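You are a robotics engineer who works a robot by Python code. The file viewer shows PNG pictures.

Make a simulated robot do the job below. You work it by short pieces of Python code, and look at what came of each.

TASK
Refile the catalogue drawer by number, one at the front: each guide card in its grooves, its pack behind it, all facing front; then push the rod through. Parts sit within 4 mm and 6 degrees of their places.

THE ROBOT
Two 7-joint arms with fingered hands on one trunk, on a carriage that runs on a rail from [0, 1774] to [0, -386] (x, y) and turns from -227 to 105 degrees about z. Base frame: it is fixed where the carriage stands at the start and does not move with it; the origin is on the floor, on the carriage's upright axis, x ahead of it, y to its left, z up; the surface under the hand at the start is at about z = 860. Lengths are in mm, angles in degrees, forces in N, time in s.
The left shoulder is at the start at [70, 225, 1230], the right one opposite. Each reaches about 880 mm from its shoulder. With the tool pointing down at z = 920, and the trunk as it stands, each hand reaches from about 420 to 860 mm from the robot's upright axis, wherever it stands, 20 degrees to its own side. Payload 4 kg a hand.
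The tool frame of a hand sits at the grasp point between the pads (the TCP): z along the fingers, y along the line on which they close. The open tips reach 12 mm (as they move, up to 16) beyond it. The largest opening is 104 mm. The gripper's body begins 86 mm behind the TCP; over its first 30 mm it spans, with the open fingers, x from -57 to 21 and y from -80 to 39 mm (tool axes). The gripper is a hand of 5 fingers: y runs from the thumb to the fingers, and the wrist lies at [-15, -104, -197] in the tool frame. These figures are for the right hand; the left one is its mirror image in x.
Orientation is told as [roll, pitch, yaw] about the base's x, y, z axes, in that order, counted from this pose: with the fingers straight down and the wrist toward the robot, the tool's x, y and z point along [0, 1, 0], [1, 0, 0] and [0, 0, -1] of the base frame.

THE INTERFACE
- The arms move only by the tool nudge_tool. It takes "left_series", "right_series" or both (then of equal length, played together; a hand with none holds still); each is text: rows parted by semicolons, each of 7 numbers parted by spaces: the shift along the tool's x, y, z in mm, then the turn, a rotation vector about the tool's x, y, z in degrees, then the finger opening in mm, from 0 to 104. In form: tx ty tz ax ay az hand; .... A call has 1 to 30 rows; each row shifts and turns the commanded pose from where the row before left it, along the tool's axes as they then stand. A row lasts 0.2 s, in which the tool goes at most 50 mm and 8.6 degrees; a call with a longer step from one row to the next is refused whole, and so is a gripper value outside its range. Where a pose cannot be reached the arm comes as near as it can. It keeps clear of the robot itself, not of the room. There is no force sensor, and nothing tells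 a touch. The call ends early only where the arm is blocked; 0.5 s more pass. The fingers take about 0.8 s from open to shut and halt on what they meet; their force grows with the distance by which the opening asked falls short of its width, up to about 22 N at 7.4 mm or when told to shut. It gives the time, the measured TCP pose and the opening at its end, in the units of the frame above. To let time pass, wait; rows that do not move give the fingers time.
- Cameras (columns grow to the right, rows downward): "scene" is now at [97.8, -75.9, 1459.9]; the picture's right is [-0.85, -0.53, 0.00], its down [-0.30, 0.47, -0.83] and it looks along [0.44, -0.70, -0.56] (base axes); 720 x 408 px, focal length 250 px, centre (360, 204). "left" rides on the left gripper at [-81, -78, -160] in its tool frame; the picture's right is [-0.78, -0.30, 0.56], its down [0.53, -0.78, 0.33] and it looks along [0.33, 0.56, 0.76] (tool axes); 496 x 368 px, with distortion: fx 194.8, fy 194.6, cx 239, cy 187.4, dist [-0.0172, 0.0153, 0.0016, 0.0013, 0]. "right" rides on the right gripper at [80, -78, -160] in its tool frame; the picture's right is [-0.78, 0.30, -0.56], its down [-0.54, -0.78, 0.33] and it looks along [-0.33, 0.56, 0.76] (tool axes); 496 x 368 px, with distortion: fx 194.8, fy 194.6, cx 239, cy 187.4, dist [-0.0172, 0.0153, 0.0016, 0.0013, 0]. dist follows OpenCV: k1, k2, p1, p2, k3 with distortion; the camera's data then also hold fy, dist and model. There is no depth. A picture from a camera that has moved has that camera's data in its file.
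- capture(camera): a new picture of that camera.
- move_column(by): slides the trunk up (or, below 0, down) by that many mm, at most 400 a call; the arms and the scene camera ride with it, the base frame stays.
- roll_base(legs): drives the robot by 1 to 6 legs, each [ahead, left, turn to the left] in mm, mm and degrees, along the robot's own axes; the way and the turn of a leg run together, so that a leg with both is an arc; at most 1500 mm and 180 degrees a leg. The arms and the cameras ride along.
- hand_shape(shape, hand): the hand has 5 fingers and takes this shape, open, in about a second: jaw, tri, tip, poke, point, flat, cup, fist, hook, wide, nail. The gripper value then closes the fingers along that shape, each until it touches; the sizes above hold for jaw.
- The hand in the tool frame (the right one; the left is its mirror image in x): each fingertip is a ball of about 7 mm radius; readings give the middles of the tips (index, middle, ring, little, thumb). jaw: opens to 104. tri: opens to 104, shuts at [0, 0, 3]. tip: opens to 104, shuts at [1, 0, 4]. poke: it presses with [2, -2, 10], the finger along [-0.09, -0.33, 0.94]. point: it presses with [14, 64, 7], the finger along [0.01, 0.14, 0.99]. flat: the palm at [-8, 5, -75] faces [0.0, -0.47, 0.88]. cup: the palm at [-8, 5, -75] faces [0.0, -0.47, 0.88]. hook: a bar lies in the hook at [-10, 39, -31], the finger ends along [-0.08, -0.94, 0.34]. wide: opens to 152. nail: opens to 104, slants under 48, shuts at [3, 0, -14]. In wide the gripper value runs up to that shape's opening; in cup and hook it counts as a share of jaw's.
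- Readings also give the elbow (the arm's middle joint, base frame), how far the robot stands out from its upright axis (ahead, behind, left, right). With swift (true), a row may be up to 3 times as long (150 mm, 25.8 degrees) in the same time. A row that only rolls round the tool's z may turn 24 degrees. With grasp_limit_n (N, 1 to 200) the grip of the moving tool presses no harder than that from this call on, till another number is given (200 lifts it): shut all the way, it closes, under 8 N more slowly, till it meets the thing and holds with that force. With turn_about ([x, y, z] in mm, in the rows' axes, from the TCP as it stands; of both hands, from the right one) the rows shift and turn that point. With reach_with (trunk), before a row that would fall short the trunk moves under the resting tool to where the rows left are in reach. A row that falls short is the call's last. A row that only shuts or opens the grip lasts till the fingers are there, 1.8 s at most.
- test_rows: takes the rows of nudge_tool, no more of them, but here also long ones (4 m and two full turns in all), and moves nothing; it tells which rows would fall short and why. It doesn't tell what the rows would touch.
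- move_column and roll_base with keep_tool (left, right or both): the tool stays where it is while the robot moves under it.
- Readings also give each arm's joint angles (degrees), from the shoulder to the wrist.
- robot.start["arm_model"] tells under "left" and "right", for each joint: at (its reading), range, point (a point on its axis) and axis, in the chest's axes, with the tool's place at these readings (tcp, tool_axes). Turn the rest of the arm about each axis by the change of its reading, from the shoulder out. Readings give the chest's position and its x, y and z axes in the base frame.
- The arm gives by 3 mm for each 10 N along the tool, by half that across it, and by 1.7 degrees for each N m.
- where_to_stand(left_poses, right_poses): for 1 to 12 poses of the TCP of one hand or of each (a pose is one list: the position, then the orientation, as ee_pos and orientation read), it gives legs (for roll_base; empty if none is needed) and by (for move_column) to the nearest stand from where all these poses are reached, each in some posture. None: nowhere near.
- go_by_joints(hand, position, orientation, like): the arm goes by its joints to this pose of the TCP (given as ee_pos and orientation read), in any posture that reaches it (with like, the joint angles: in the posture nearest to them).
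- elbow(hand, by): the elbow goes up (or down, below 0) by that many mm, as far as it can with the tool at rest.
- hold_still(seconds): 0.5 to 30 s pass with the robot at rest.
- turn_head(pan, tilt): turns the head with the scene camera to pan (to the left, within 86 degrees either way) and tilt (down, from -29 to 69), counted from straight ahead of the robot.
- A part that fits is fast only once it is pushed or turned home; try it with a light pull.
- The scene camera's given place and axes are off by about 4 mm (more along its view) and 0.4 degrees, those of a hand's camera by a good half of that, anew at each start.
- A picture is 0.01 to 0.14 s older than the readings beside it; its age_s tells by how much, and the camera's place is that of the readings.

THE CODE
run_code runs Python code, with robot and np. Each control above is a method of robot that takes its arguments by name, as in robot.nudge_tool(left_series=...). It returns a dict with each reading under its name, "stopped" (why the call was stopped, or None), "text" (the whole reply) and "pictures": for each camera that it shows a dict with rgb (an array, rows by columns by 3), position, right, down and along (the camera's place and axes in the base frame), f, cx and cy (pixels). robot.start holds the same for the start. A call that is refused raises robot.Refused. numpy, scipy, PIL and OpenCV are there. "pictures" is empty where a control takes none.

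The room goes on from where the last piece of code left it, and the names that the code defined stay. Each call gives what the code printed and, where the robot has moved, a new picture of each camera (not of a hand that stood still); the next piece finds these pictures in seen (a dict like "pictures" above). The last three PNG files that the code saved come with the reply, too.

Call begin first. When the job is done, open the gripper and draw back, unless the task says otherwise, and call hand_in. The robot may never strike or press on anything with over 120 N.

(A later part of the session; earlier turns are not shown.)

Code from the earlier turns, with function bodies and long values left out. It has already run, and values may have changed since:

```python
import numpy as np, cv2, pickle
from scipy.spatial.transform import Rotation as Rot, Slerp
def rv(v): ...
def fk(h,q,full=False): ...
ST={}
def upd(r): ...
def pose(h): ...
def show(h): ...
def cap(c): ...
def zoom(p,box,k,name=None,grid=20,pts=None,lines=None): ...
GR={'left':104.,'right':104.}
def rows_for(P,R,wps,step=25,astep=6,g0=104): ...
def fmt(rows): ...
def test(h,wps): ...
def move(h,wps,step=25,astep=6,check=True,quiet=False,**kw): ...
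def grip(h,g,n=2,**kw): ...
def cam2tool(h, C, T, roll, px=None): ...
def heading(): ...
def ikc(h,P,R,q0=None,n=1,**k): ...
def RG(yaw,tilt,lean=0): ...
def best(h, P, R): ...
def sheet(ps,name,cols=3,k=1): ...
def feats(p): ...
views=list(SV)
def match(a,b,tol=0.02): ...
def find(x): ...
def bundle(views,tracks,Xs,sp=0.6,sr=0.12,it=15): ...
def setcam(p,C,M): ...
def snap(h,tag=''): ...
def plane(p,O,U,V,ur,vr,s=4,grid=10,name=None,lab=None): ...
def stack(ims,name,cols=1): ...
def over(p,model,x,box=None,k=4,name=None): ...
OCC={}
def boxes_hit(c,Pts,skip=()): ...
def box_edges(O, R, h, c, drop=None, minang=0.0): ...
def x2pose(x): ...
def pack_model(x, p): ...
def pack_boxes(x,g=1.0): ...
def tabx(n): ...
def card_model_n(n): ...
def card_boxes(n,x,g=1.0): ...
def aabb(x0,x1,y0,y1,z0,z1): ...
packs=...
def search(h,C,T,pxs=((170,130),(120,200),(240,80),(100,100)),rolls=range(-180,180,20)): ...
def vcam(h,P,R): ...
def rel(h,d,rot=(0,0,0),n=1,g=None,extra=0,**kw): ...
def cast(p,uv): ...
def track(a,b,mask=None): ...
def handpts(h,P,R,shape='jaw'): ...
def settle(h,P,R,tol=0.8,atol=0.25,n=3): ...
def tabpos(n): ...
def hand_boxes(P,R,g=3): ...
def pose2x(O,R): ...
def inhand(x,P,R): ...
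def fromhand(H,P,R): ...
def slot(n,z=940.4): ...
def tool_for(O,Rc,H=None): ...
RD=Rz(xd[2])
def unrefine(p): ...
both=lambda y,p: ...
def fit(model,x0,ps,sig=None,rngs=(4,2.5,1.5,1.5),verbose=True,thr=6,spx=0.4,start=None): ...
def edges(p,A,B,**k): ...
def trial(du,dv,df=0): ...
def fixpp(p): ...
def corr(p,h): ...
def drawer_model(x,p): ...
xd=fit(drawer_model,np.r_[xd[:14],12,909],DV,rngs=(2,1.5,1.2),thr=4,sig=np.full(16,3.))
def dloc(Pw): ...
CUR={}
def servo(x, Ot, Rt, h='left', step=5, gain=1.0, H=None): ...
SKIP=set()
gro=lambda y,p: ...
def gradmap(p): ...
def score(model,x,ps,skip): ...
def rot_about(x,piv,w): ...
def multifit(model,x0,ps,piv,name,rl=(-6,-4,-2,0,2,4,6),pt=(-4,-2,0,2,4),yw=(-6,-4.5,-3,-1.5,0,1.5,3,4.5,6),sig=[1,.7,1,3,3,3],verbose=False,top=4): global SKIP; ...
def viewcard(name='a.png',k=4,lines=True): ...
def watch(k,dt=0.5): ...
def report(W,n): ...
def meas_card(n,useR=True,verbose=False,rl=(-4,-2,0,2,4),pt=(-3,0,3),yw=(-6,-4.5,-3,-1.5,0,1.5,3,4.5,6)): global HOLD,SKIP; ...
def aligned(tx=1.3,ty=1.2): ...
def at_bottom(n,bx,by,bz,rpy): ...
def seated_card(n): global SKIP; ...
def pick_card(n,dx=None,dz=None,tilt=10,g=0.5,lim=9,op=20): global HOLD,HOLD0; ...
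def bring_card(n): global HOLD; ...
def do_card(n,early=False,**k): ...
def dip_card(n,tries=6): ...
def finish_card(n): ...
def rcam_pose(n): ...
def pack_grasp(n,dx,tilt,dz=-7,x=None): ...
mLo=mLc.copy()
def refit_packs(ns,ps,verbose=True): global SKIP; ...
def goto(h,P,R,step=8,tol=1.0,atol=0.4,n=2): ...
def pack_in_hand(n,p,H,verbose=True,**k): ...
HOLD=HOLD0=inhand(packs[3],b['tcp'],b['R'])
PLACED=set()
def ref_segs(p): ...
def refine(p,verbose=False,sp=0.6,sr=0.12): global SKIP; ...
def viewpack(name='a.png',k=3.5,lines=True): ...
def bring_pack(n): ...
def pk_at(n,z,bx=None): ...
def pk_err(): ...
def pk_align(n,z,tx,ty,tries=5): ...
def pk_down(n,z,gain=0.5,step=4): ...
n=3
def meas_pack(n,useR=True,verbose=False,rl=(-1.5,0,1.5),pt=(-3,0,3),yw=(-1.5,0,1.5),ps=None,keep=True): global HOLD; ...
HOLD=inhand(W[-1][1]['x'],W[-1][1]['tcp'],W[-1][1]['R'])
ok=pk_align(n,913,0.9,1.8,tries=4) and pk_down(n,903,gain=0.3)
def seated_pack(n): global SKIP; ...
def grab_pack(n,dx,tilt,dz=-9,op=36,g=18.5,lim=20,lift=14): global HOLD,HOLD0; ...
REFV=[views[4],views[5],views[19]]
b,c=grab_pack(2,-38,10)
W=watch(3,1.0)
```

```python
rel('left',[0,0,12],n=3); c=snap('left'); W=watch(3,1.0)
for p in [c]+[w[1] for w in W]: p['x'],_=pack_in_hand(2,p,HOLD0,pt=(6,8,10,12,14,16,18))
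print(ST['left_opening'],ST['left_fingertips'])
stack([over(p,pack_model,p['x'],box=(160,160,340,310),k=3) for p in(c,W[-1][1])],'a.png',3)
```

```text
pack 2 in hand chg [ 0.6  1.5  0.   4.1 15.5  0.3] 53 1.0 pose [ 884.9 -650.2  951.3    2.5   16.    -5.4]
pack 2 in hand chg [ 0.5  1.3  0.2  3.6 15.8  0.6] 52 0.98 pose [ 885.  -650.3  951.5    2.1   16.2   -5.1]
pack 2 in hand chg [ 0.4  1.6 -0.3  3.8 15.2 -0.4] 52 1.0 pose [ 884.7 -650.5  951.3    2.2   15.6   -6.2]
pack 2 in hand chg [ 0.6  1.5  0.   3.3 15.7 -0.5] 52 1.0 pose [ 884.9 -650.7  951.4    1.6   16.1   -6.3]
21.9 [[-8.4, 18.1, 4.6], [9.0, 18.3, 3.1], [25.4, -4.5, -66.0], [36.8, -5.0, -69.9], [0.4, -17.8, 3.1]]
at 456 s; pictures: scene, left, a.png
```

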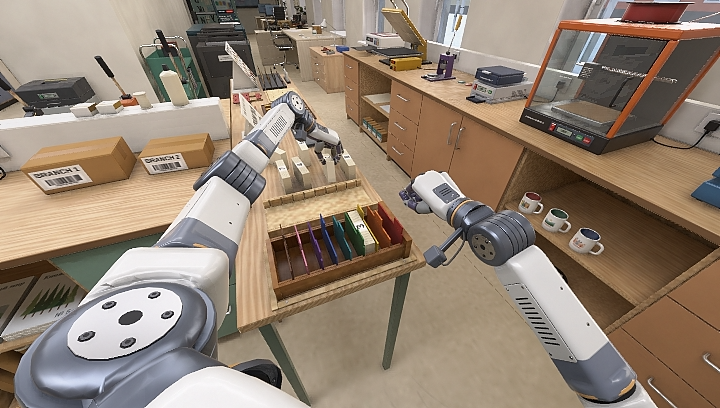

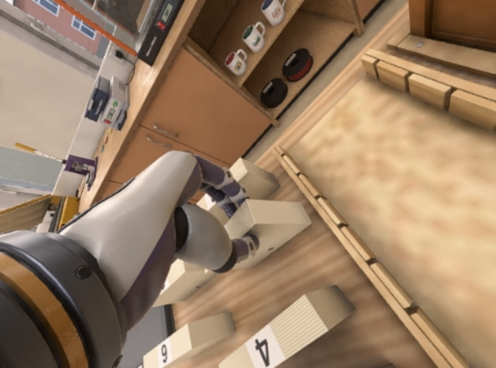

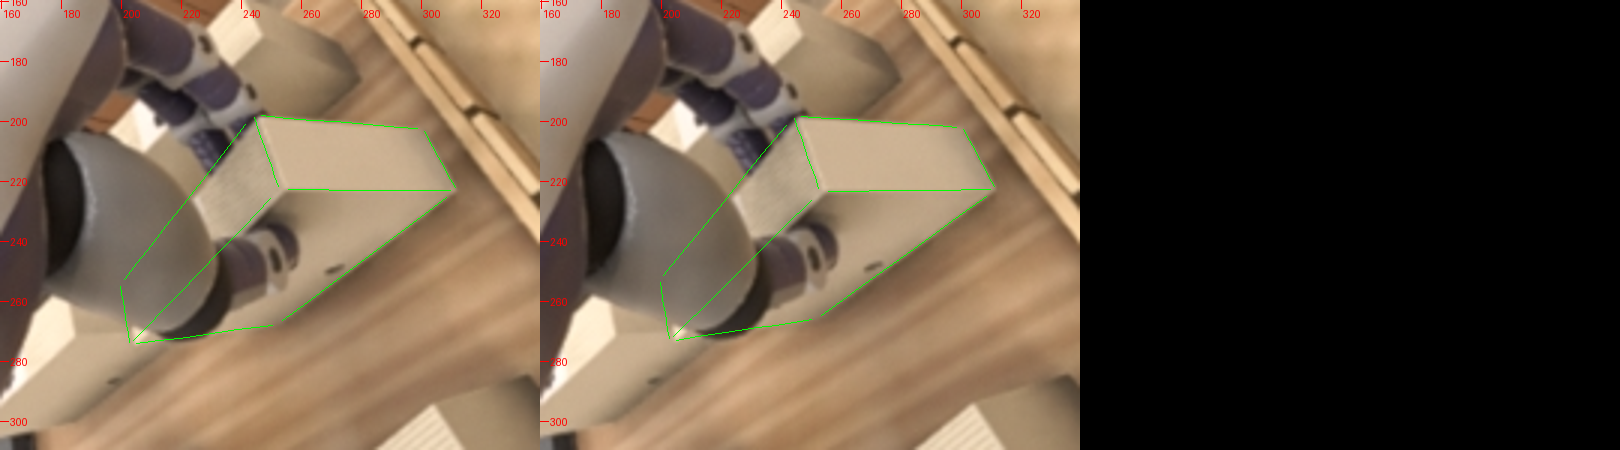

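```python
rel('left',[-8,0,-25],n=8); c=snap('left'); x,_=pack_in_hand(2,c,HOLD0,pt=(-2,0,2,4,6))
grip('left',36,3); rel('left',[0,0,35],n=3)
packs[2]=np.array([x[0],x[1],934.6,0,0,x[5]]); a=snap('left'); a['mask']=mLo
G,Rg=pack_grasp(2,0,20); move('left',[(G+[0,0,45],Rg)]); b=snap('left'); b['mask']=mLo
SKIP={'p2'}; packs[2]=fit(pack_model,packs[2],[a,b],sig=[4,3,.5,.01,.01,3],rngs=(4,2,1.2)); SKIP=set(); OCC['p2']=pack_boxes(packs[2])
stack([over(p,pack_model,packs[2],k=3) for p in(a,b)],'a.png',2)
```

```text
pack 2 in hand chg [-0.4  0.8 -1.  -1.3 -1.1  0.3] 31 0.97 pose [ 876.9 -650.7  937.7   -1.3   -1.2   -5.8]
left pos [874.7, -652.7, 974.3] ori [20.0, 0.0, -95.8] open 35.7 q [69.9, 53.5, -37.4, 37.0, 79.0, -67.6, -70.9] elb [562.9, -374.8, 1119.7] chest [-0.3, -384.3, 1175.2] t 461.5 stop None
n 129 inl 0.96 x [ 877.58 -651.95  934.68   -0.     -0.     -6.24] sd [0.16 0.17 0.36 0.01 0.01 0.11]
at 462 s; pictures: scene, left, a.png
```

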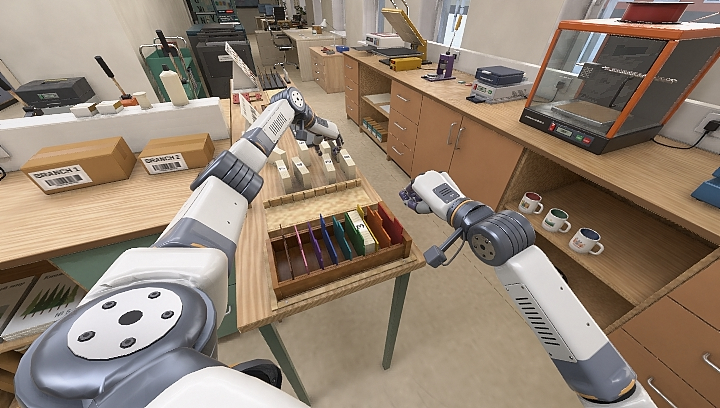

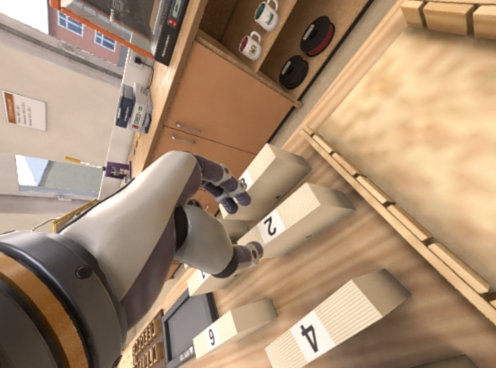

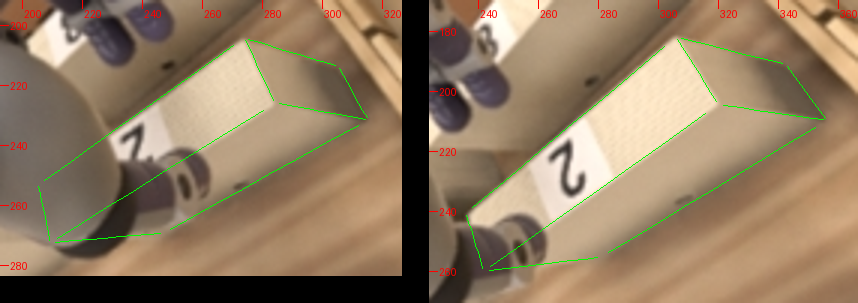

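```python
REFV=[]
def grab_pack(n,dx,tilt,dz=-9,op=36,g=19,lim=16,lift=14,refit=True):
    global HOLD,HOLD0,SKIP
    G,Rg=pack_grasp(n,dx,tilt,dz); GR['left']=op; P,_=pose('left')
    if np.linalg.norm((P-G)[:2])>25: move('left',[([P[0],P[1],max(P[2],1015)],None),(np.r_[G[:2]-[15,0],1010],Rg),(G+[0,0,38],Rg)],quiet=True)
    else: move('left',[(G+[0,0,38],Rg)],quiet=True)
    settle('left',G+[0,0,38],Rg); b=snap('left'); b['mask']=mLo; OCC.pop('hand_left',None)
    if refit:
        SKIP={'p%d'%n}; x=fit(pack_model,packs[n],[b],sig=[1,1,.3,.01,.01,1],rngs=(2,1.2),verbose=False); SKIP=set(); print('refit',(x-packs[n]).round(1),fit.n,round(fit.inl,2)); packs[n]=x
    G,Rg=pack_grasp(n,dx,tilt,dz)
    goto('left',G+[0,0,20],Rg); goto('left',G,Rg,n=1,tol=1.3); print('at',pose('left')[0]-G)
    grip('left',g,4,grasp_limit_n=lim); b=snap('left'); print(ST['left_opening'],ST['left_fingertips'])
    HOLD=HOLD0=inhand(packs[n],b['tcp'],b['R'])
    rel('left',[0,0,lift],n=3); c=snap('left'); x,inl=pack_in_hand(n,c,HOLD0); c['x']=x
    assert inl>0.85 and abs(x[4])<5 and x[2]>934.5+lift-5,'check grasp'
    HOLD=inhand(x,c['tcp'],c['R']); return b,c
b,c=grab_pack(2,0,20); bring_pack(2); x=meas_pack(2); viewpack()
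```

```text
refit [ 0.2 -0.2 -0.  -0.  -0.   0.1] 84 0.95
at [-0.89  0.81 -1.93]
22.8 [[-9.4, 18.1, 4.3], [8.4, 17.2, 4.2], [24.9, -5.4, -64.6], [36.9, -4.9, -70.4], [0.2, -17.3, 2.9]]
pack 2 in hand chg [-1.5  1.8 -0.7  0.6 -0.4  0.7] 78 0.97 pose [ 876.8 -650.9  949.5    0.7   -0.3   -5.4]
left pos [527.6, -661.9, 1049.7] ori [19.5, -0.4, -90.5] open 22.9 q [56.7, 71.4, -39.7, 125.3, 64.8, -79.1, 10.4] elb [558.7, -267.6, 1125.3] chest [0.4, -384.4, 1177.7] t 476.3 stop None
pack 2 t 476.3 bottom x 3.1 y 4.1 2.7 z 981.3 980.4 rpy [ 1.1  0.4 -0.6] chg [ 2.7 -0.5 -0.8  0.8  0.2 -0.1] n 176 0.91 tcp z 1049.7
at 476 s; pictures: scene, right, left, a.png
```

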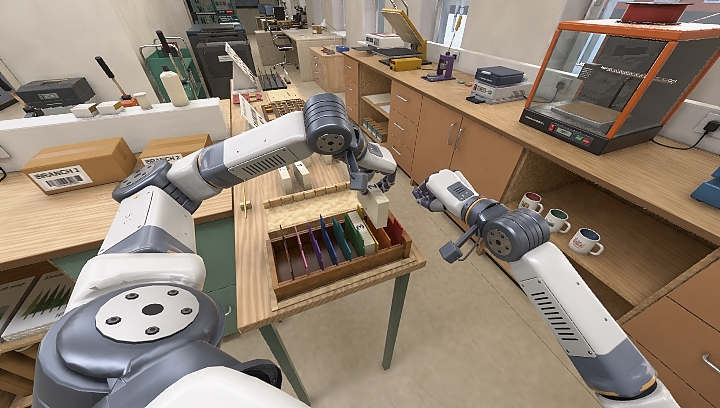

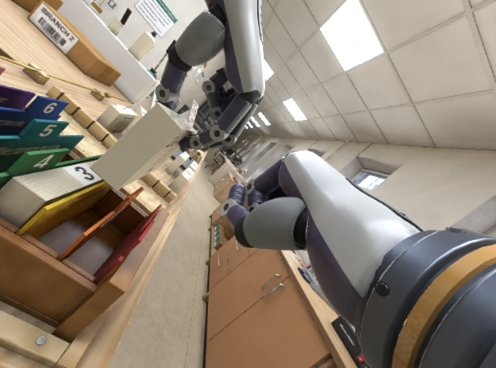

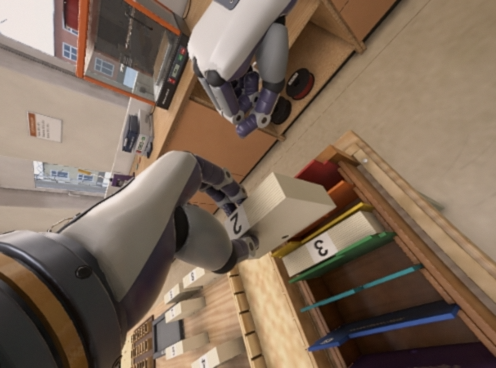

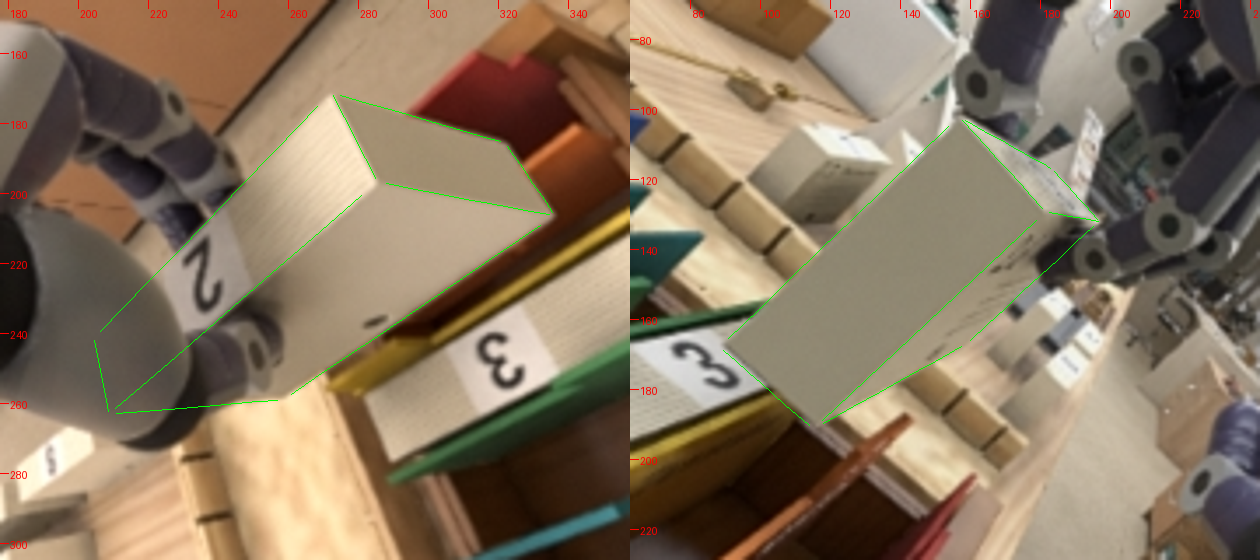

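```python
def servo_soft(n,z,gain=0.75,step=5):
    # translation to put the bottom centre right; turn only by what exceeds the noise
    x=CUR['x']; O,R=x2pose(x); Ot,Rt=pk_at(n,z); a=np.degrees(Rot.from_matrix(Rt@R.T).as_rotvec()); a=np.sign(a)*np.maximum(np.abs(a)-0.25,0)*gain
    B=O+R@[0,0,-75]; Bt=Ot+Rt@[0,0,-75]; d=Bt-B; d[:2]*=gain
    P=O-(R@HOLD[1].T)@HOLD[0]; dP=d+(rv(a)-np.eye(3))@(P-B)
    rel('left',dP,a,n=max(1,int(np.ceil(max(np.linalg.norm(dP)/step,np.linalg.norm(a)/3)))))
def pk_align(n,z,tx,ty,tries=5):
    for i in range(tries):
        servo_soft(n,z); meas_pack(n); e=pk_err()
        if abs(e[0])<tx and max(abs(e[1]),abs(e[2]))<ty and max(abs(e[3]-z),abs(e[4]-z))<2.5: return True
        if max(e[3],e[4])>z+4.5: print('blocked?'); return False
    return False
def pk_down(n,z,gain=0.5,step=4):
    servo_soft(n,z,gain,step); meas_pack(n); e=pk_err(); return max(e[3],e[4])<z+3
def lowest_tip():
    P,R=pose('left'); f=np.array(ST['left_fingertips']); z=(P+f@R.T)[:,2]-7.3; return z
n=2
ok=pk_align(n,967,2.5,1.3) and pk_down(n,955) and pk_align(n,945,2.5,1.5) and pk_down(n,933) and pk_align(n,913.5,0.8,2.2)
print(ok,lowest_tip()); viewpack()
```

```text
pack 2 t 477.3 bottom x 0.2 y 1.3 -1.1 z 966.9 966.1 rpy [ 0.   0.4 -1.1] chg [-1.8  1.9 -0.8 -0.2  0.3 -0.4] n 124 0.89 tcp z 1035.2
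pack 2 t 477.9 bottom x 0.4 y -0.0 0.5 z 968.2 967.5 rpy [0.4 0.3 0.2] chg [ 1.  -2.9  0.3  0.  -0.2  0.1] n 136 0.96 tcp z 1036.5
pack 2 t 479.1 bottom x -0.7 y -1.2 -0.2 z 954.0 954.7 rpy [-0.8 -0.4  0.5] chg [-0.6  1.1  3.2 -1.  -0.7  0.4] n 134 0.92 tcp z 1021.5
pack 2 t 479.8 bottom x -0.1 y -1.5 0.3 z 944.4 945.8 rpy [-0.8 -0.7  0.9] chg [-0.4  1.1 -1.3  0.  -0.2  0.4] n 129 0.94 tcp z 1011.8
pack 2 t 481.0 bottom x 1.1 y 0.2 -1.3 z 931.0 931.8 rpy [-0.8 -0.4 -0.7] chg [ 0.  -1.9 -1.3 -0.4  0.5 -1.1] n 135 0.91 tcp z 1000.0
pack 2 t 482.4 bottom x -1.1 y 1.2 0.9 z 914.6 913.3 rpy [-0.   0.6 -0.2] chg [0.5 2.1 0.2 0.7 0.4 0.6] n 131 0.95 tcp z 982.2
True [ 967.38  974.4  1044.05 1053.51  972.31]
at 482 s; pictures: scene, left, a.png
```

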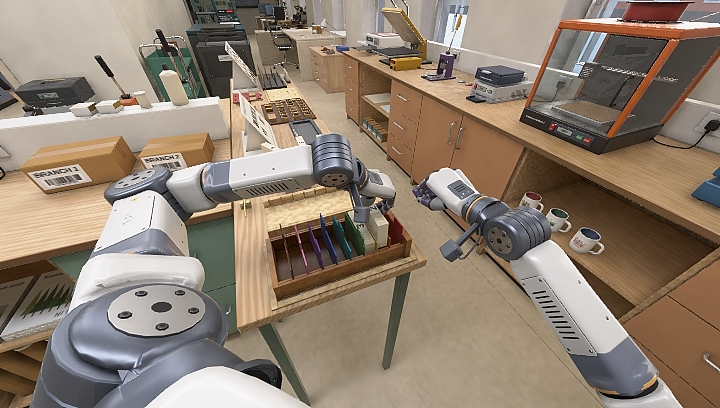

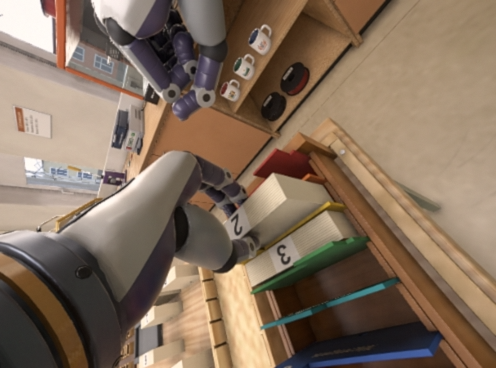

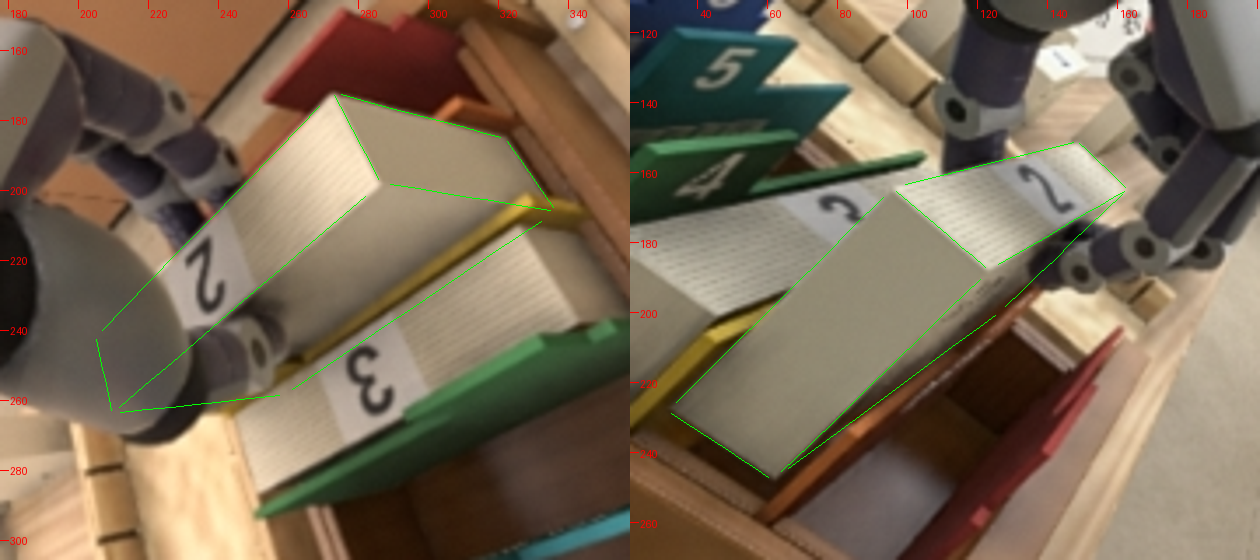

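```python
rel('left',[0.6,-0.5,-5.5],n=2); meas_pack(2); print(lowest_tip()); viewpack(lines=False)
```

```text
pack 2 t 483.5 bottom x -1.6 y -0.5 0.8 z 910.9 907.7 rpy [0.3 1.5 0.6] chg [-1.2 -1.6 -0.1 -0.1  1.   0.3] n 143 0.92 tcp z 978.1
[ 964.41  970.22 1037.19 1045.07  968.31]
at 484 s; pictures: scene, left, a.png
```

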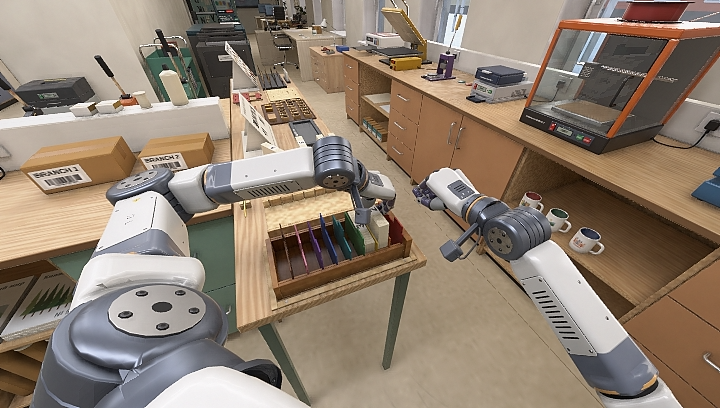

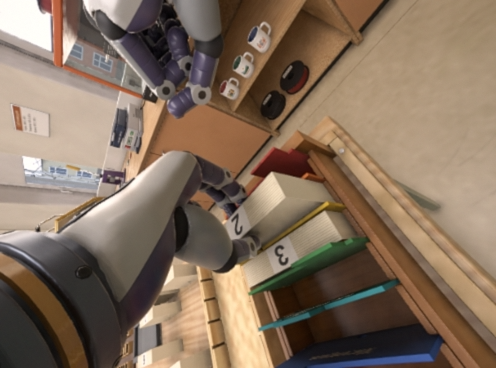

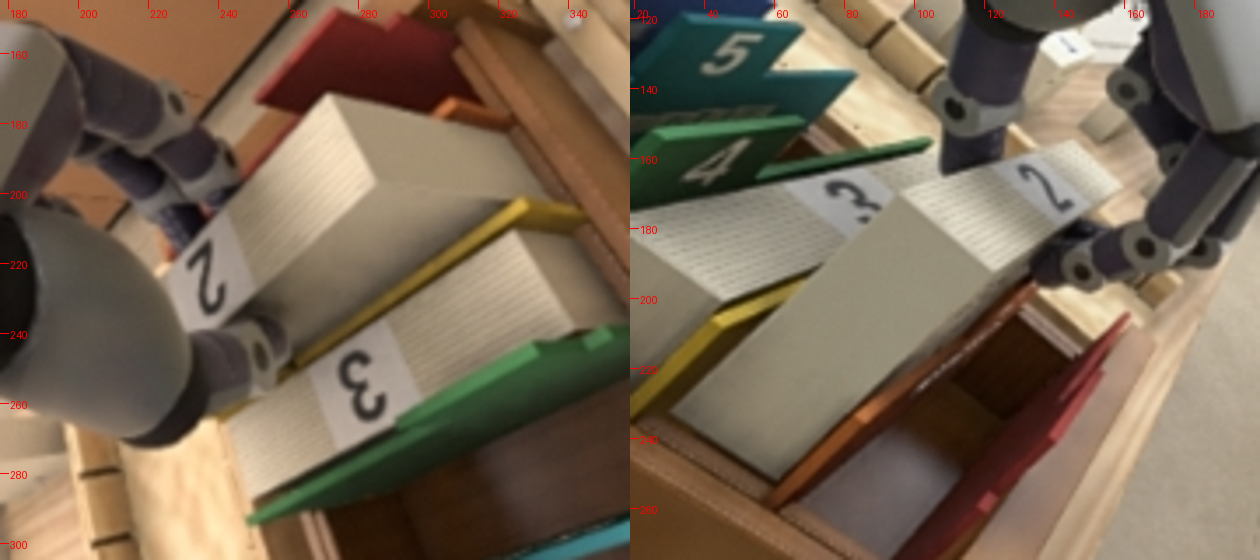

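```python
rel('left',[0.3,0,0.5],[0,-1.0,0]); meas_pack(2); e=pk_err()
if abs(e[0])>0.7: rel('left',[-e[0]*0.9,0,0]); meas_pack(2); e=pk_err()
print(lowest_tip())
if abs(e[0])<0.9:
    grip('left',33,4); rel('left',[0,0,40],n=4); seated_pack(2)
viewpack()
```

```text
pack 2 t 484.3 bottom x 1.6 y 1.3 5.2 z 908.2 907.3 rpy [1.4 0.4 1.8] chg [ 2.2 -0.8 -2.   1.2  0.1  1.4] n 113 0.85 tcp z 977.1
pack 2 t 485.0 bottom x -2.6 y 1.5 1.1 z 909.4 907.3 rpy [ 1.3  1.  -0.2] chg [-0.9  1.8  1.1 -0.   0.5 -2. ] n 128 0.95 tcp z 977.4
[ 962.98  969.74 1038.25 1046.05  967.6 ]
at 485 s; pictures: scene, a.png
```

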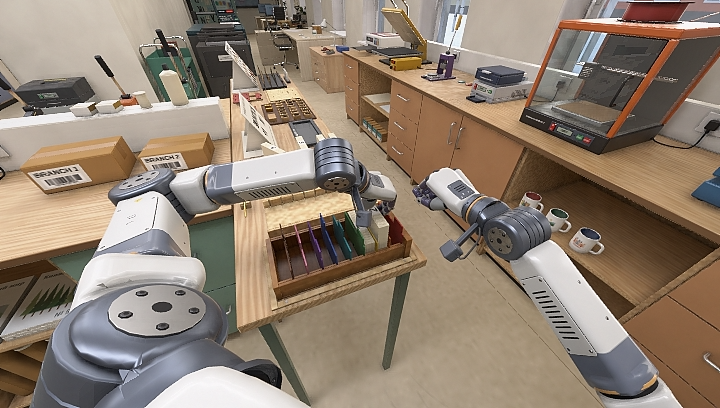

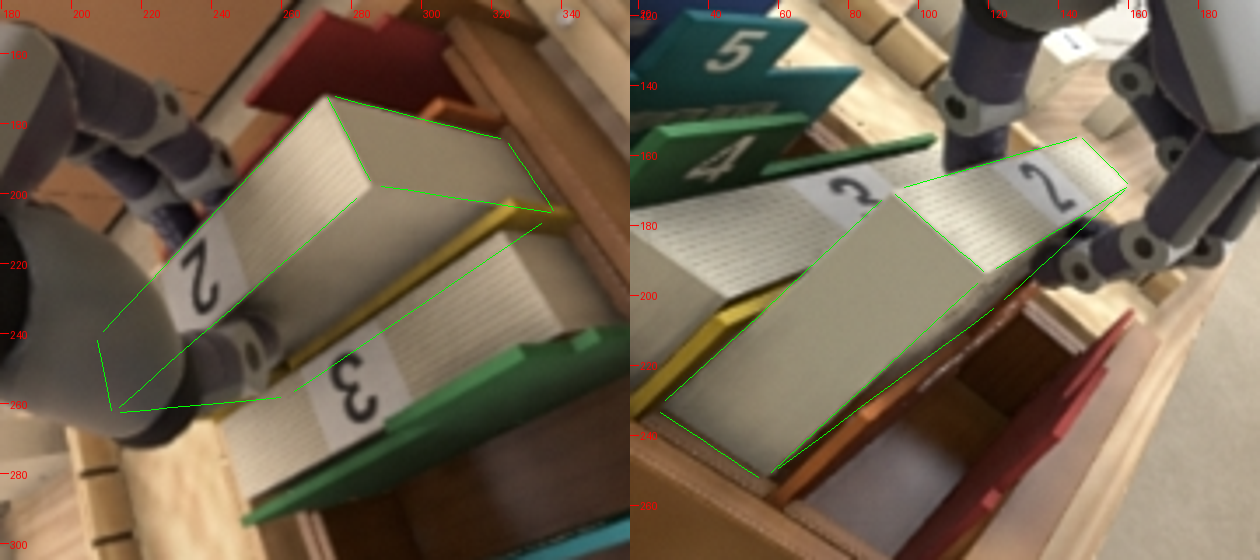

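```python
_multifit=multifit
def multifit(model,x0,ps,piv,name,rl=(-2,0,2),pt=(-2,0,2),yw=(-2,0,2),sig=[1,.7,1,3,3,3],verbose=False,top=4):
    global SKIP
    def mk(y): 
        z=rot_about(x0,piv,y[3:]); z[:3]+=y[:3]; return z
    c=[(score(model,mk(y),ps,{name}),tuple(y)) for y in (np.array([0,0,0,a,b,d],float) for a in rl for b in pt for d in yw)]; c.sort(reverse=True)
    c2=[(score(model,mk(y),ps,{name}),tuple(y)) for y in (np.array(b)+np.r_[t,0,0,0] for _,b in c[:3] for t in[(2,0,0),(-2,0,0),(0,2,0),(0,-2,0),(0,0,2),(0,0,-2)])]; c2.sort(reverse=True)
    SKIP={name}; out=[]; m=lambda y,p: model(mk(y),p)
    for k,(_,y) in enumerate(c[:top]+c2[:2]+[(0,(0,)*6)]*2):
        r=fit(m,np.zeros(6),ps,sig=sig,rngs=(2.5,1.5,1.2) if k<top+3 else (4.5,3,2,1.2),verbose=False,start=np.array(y,float))
        z=mk(r); out.append((score(model,z,ps,{name}),z,r,fit.n,fit.inl))
    SKIP=set(); out.sort(key=lambda a:-a[3]*a[4])
    if verbose:
        for o in out: print('  ',round(o[0]),o[2],o[3],round(o[4],2))
    return out[0]
rel('left',[2.2,-0.7,0]); meas_pack(2,verbose=True); e=pk_err(); viewpack()
```

```text
n 189 inl 0.91 x [-0.13 -0.42 -0.55 -0.04  0.01 -0.1 ] sd [0.26 0.28 0.33 0.09 0.08 0.06]
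n 198 inl 0.89 x [ 0.08  0.53 -0.74  0.11  0.06  0.01] sd [0.29 0.31 0.32 0.08 0.08 0.08]
   5295 [ 0.43  0.25  1.22 -0.24 -0.36  0.01] 138 0.93
   5321 [ 0.43  0.24  1.19 -0.24 -0.35 -0.  ] 137 0.93
   5321 [ 0.43  0.24  1.19 -0.24 -0.35 -0.  ] 137 0.93
   5321 [ 0.43  0.23  1.2  -0.24 -0.35 -0.01] 137 0.93
   5321 [ 0.43  0.23  1.2  -0.24 -0.35 -0.01] 137 0.93
   5321 [ 0.43  0.24  1.19 -0.24 -0.35 -0.  ] 137 0.93
pack 2 t 485.8 bottom x 0.0 y 0.1 0.2 z 909.7 907.9 rpy [1.1 0.9 0. ] chg [ 0.4  0.2  1.2 -0.2 -0.4  0. ] n 138 0.93 tcp z 977.5
at 486 s; pictures: scene, a.png
```

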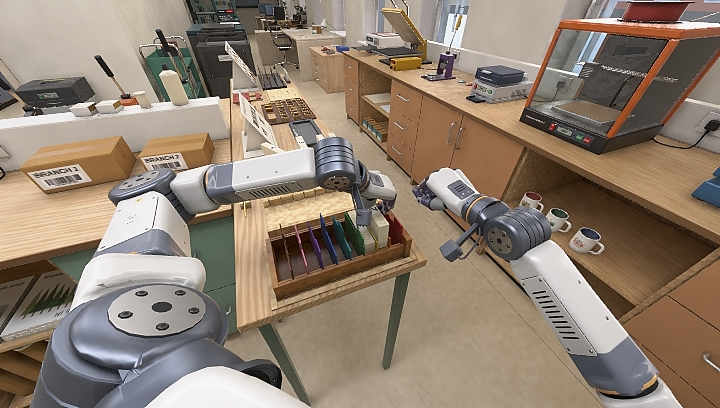

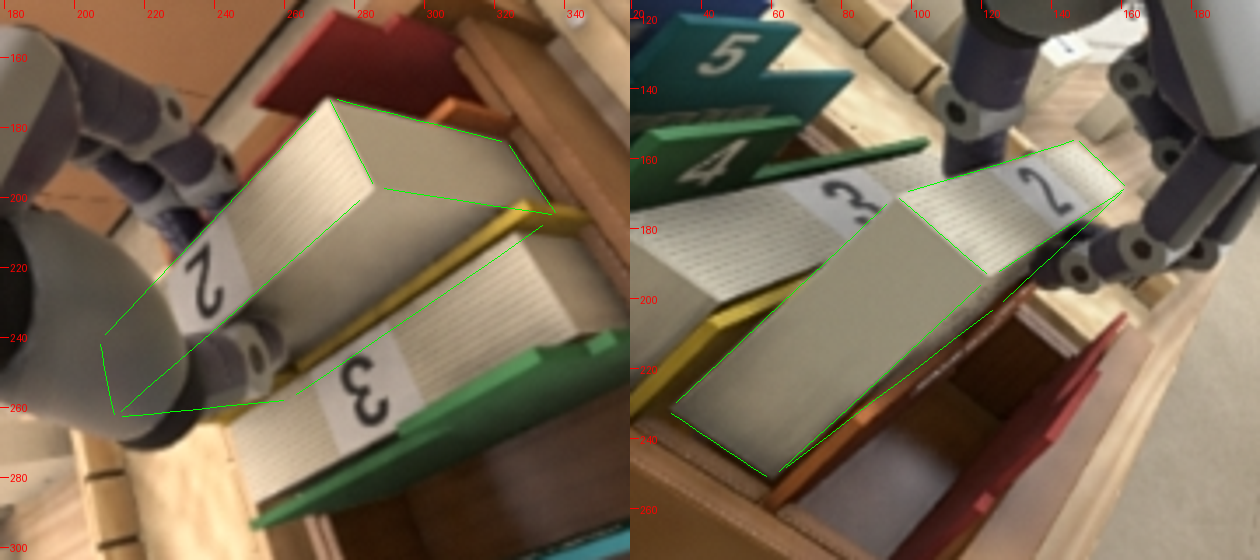

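```python
grip('left',33,4); rel('left',[0,0,40],n=4); seated_pack(2); viewpack()
```

```text
seated pack 2 [ 0.3 -0.6  0.4] [-0.1 -0.2 -0.1] 126 0.98
at 488 s; pictures: scene, left, a.png
```

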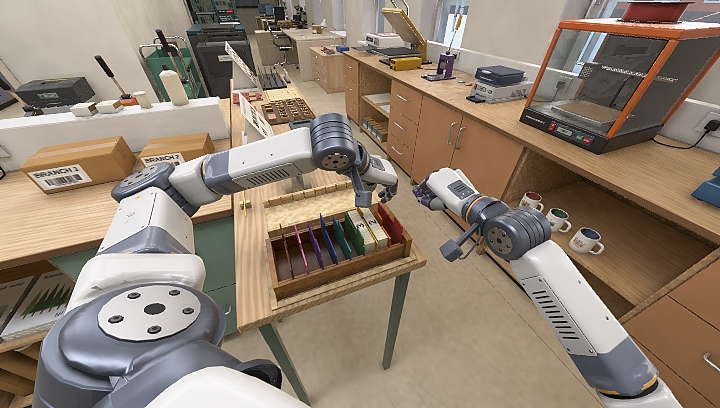

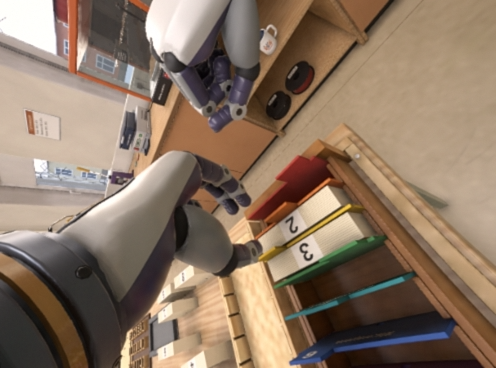

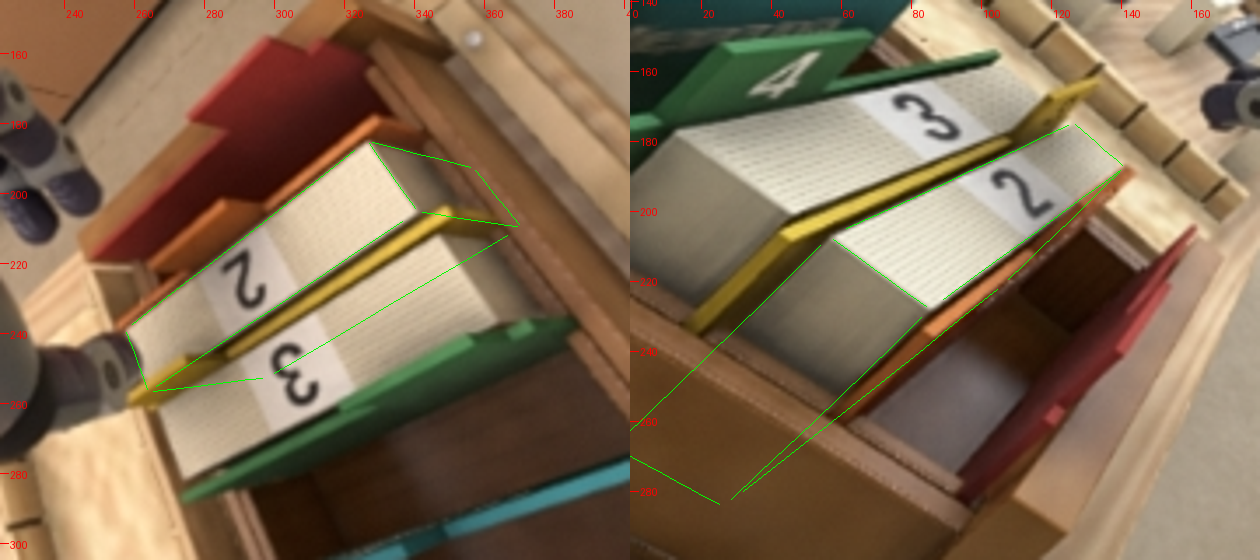

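```python
def release_gap(n):
    z=lowest_tip(); fr=min(z[0],z[1]); th=z[4]
    return min(fr-(963 if n%3==2 else 941.5),th-(963 if n%3==1 else 941.5))
def place_pack(n):
    meas_pack(n)
    ok=pk_align(n,967,2.5,1.3) and pk_down(n,955) and pk_align(n,945,2.5,1.5) and pk_down(n,933) and pk_align(n,913.5,0.8,2.2)
    viewpack('b.png',k=3)
    if not ok: print('STOP: not aligned'); return False
    for i in range(4):
        g=release_gap(n); e=pk_err(); zb=(e[3]+e[4])/2; print('gap',round(g,1))
        if g<1.5 and (abs(e[0])<0.9 or max(e[3],e[4])<906.5): break
        z=zb-min(max(g-0.3,0),10 if zb>908 else 25); servo_soft(n,z,0.6,4); meas_pack(n); e=pk_err()
        if max(e[3],e[4])>z+3.2: print('STOP: blocked'); viewpack(k=3); return False
    else: print('STOP: no release'); viewpack(k=3); return False
    grip('left',32,4); rel('left',[0,0,1018-pose('left')[0][2]],n=4); seated_pack(n); viewpack(k=3); return True
b,c=grab_pack(4,0,15,dz=-8,op=35); bring_pack(4); print(place_pack(4))
```

```text
refit [-1.1  0.5  0.3  0.   0.   0.3] 91 0.98
at [ 0.53 -0.8   0.45]
23.0 [[-9.6, 17.7, 4.4], [8.1, 18.3, 4.3], [25.3, -6.3, -63.9], [36.6, -6.3, -70.4], [0.2, -18.2, 2.3]]
pack 4 in hand chg [-0.6  1.4  2.3  2.9  0.7  1. ] 70 0.94 pose [ 893.8 -550.9  951.3    3.1    0.3    8.2]
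left pos [525.7, -601.2, 1049.2] ori [15.2, -3.3, -91.0] open 22.7 q [48.7, 92.3, -35.2, 131.2, 79.2, -61.4, 8.5] elb [527.4, -168.3, 1181.5] chest [0.2, -383.7, 1169.3] t 508.6 stop None
pack 4 t 508.6 bottom x 2.6 y -6.2 -7.6 z 978.6 978.8 rpy [-2.7 -0.1 -0.7] chg [ 3.5 -1.  -3.  -2.7 -0.3 -0.8] n 183 0.96 tcp z 1049.2
pack 4 t 509.6 bottom x -0.2 y -1.5 -2.7 z 968.2 969.4 rpy [-1.1 -0.6 -0.5] chg [-2.1  0.3  0.9 -0.2 -0.2  0.2] n 178 0.92 tcp z 1037.5
pack 4 t 510.2 bottom x 0.6 y -0.8 1.1 z 965.8 966.3 rpy [-0.3 -0.2  0.9] chg [ 0.5 -0.8 -1.   0.1  0.   0.6] n 137 0.88 tcp z 1035.8
pack 4 t 510.6 bottom x 0.3 y -0.0 0.2 z 967.3 967.1 rpy [0.  0.1 0.1] chg [-0.1 -1.6  1.2  0.1  0.2 -0. ] n 142 0.94 tcp z 1036.5
pack 4 t 511.7 bottom x 0.1 y 0.9 -0.3 z 956.3 956.5 rpy [ 0.2 -0.1 -0.6] chg [-0.3  0.8  1.   0.3 -0.3 -0.8] n 136 0.89 tcp z 1024.4
pack 4 t 512.8 bottom x -0.4 y -0.8 -0.6 z 944.5 944.6 rpy [-0.1 -0.   0.1] chg [ 1.5 -0.4 -1.2 -0.6  0.   0.2] n 145 0.97 tcp z 1014.6
pack 4 t 513.8 bottom x -0.6 y -0.4 -0.3 z 932.7 932.8 rpy [-0.1 -0.1  0.1] chg [-1.3  0.8  1.3  0.2  0.1  0.1] n 142 0.97 tcp z 1001.4
pack 4 t 515.1 bottom x -1.0 y 0.6 -0.7 z 913.3 913.4 rpy [-0.1 -0.  -0.6] chg [ 0.8 -0.1  0.2 -0.  -0.  -0.7] n 142 0.94 tcp z 982.2
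gap 9.0
pack 4 t 516.1 bottom x -0.1 y 0.4 -0.3 z 904.0 903.9 rpy [ 0.1  0.  -0.4] chg [-1.2  1.  -0.5  0.2  0.   0.1] n 124 0.97 tcp z 972.9
gap -0.3
seated pack 4 [-1.3 -1.   0.8] [-0.1  0.1 -0.2] 112 0.99
True
at 519 s; pictures: scene, right, left, b.png, a.png
```

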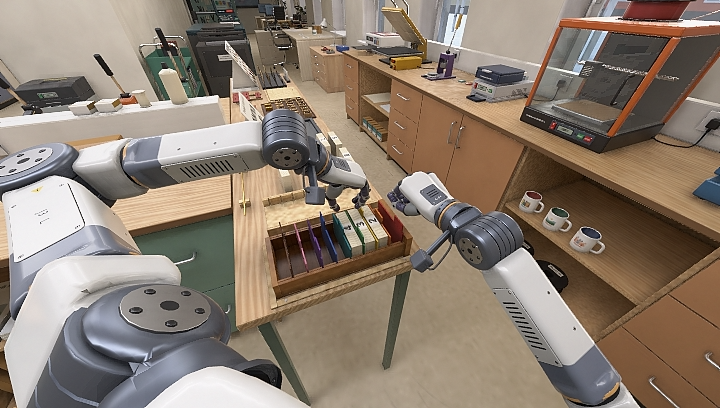

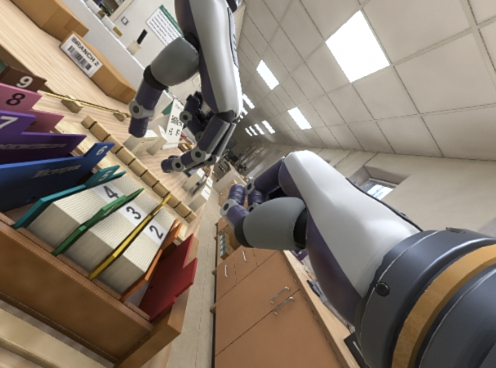

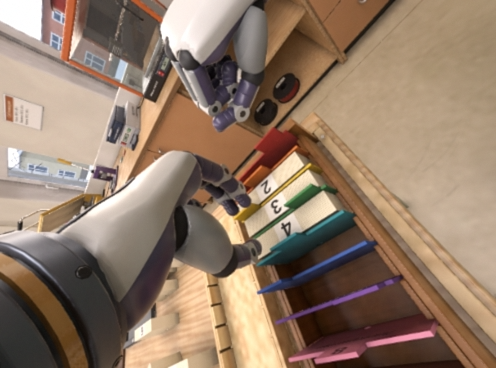

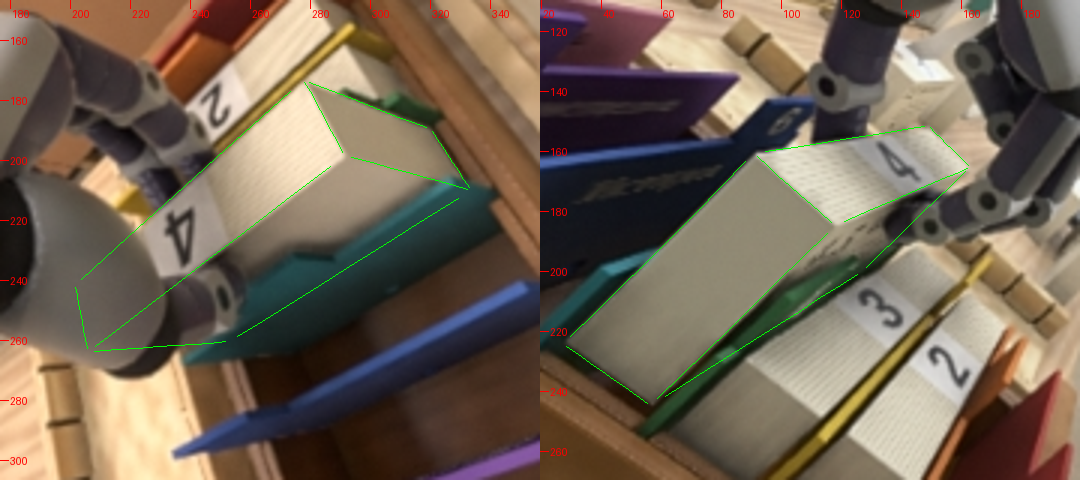

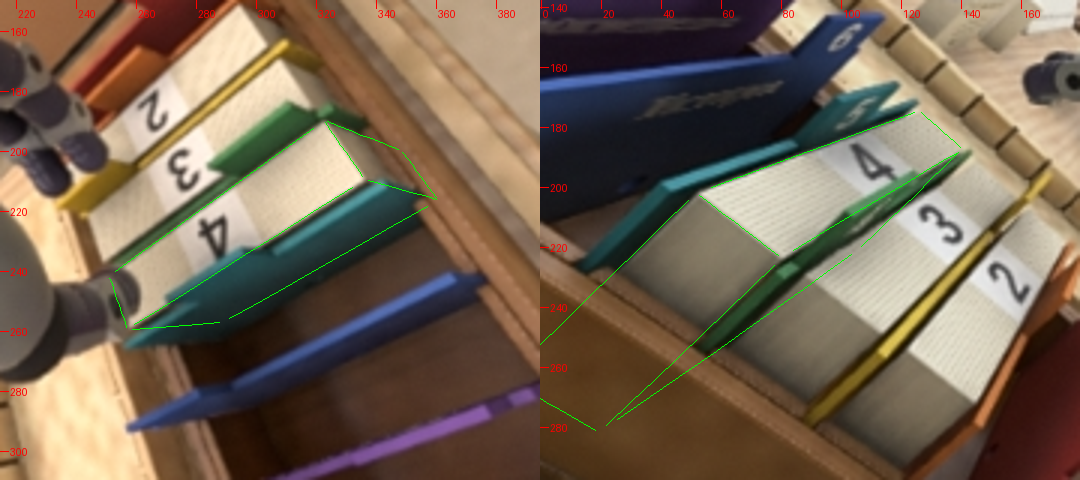

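```python
def turn_to(hd,keep='both'):
    d=hd-heading()
    if abs(d)>2:
        r=upd(robot.roll_base(legs=[[0,0,float(d)]],**({'keep_tool':keep} if keep else {}))); print('heading',round(heading(),1),r['stopped'],ST['chest position'])
        if r['stopped']: raise RuntimeError(r['stopped'])
def bring_pack(n,hd=None):
    O=x2pose(fromhand(HOLD,*pose('left')))[0]; y=slot(n+.5)[1]
    rel('left',[-10,0,1052-O[2]],n=8); OCC.pop('p%d'%n,None)
    move('left',[tool_for([700,y,1054],RD)],step=15,astep=3,quiet=True)
    if hd is not None: turn_to(hd)
    move('right',[rcam_pose(n+.5)],quiet=True)
    move('left',[tool_for(slot(n+.5,1054),RD)],step=15,astep=3)
b,c=grab_pack(7,0,13,dz=-8,op=36); bring_pack(7,-42); print(place_pack(7))
```

```text
refit [-1.8  0.  -0.3 -0.   0.  -0.7] 87 0.99
at [-0.22  0.29  0.87]
21.3 [[-7.8, 18.2, 4.7], [9.1, 18.2, 3.9], [25.0, -7.3, -61.5], [35.9, -8.4, -68.6], [-0.4, -17.9, 3.1]]
pack 7 in hand chg [ 1.1 -0.4 -0.1 -0.5  0.4  1. ] 73 0.97 pose [ 893.4 -491.2  947.7   -0.9    0.6    3.1]
heading -42.2 None [-0.8, -383.7, 1171.1]
left pos [521.6, -493.1, 1050.3] ori [13.7, 0.8, -91.1] open 21.5 q [56.9, 72.7, -36.9, 128.3, 82.5, -76.5, -2.3] elb [494.7, -94.9, 1123.0] chest [-1.1, -383.7, 1171.1] t 544.0 stop None
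pack 7 t 544.0 bottom x -2.1 y 3.7 2.3 z 979.1 978.2 rpy [ 1.1  0.4 -0.6] chg [ 0.1  1.4 -1.   1.   0.5 -0.3] n 168 0.90 tcp z 1050.3
pack 7 t 545.0 bottom x -1.2 y -1.2 -1.8 z 968.2 966.3 rpy [-0.3  0.8 -0.3] chg [ 0.1 -1.4  0.1 -0.7  0.3 -0.2] n 120 0.98 tcp z 1038.9
pack 7 t 545.5 bottom x 0.0 y -0.5 -0.6 z 966.6 966.3 rpy [-0.4  0.1 -0.1] chg [-0.3 -0.3 -1.  -0.1 -0.2  0.2] n 129 0.83 tcp z 1039.1
pack 7 t 546.5 bottom x 0.0 y -0.6 -0.5 z 955.6 955.2 rpy [-0.3  0.2  0.1] chg [ 1.7 -1.2  0.6  0.   0.1  0.1] n 128 0.90 tcp z 1027.8
pack 7 t 547.5 bottom x -0.4 y -0.1 -0.1 z 945.7 944.9 rpy [-0.6  0.4  0. ] chg [-1.6  3.4 -0.4 -0.1  0.2  0. ] n 127 0.98 tcp z 1017.5
pack 7 t 548.6 bottom x 1.0 y -0.2 0.0 z 933.9 934.4 rpy [-0.2 -0.2  0.1] chg [ 0.4 -0.3  1.4 -0.2 -0.7  0.2] n 134 0.90 tcp z 1005.4
pack 7 t 550.1 bottom x -0.0 y -0.4 1.5 z 911.7 912.7 rpy [ 0.4 -0.4  0.9] chg [-0.2 -0.8 -1.9  0.6 -0.2  0.7] n 125 0.96 tcp z 985.1
gap 12.0
pack 7 t 551.2 bottom x -0.6 y -1.9 0.8 z 902.0 902.1 rpy [-0.6 -0.1  1.2] chg [-0.5  0.7  1.2 -1.   0.4  0.3] n 105 0.90 tcp z 973.9
gap 0.8
seated pack 7 [-0.3  0.1  0.1] [-1.   0.1  1.8] 98 1.0
True
at 554 s; pictures: scene, right, left, b.png, a.png
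```

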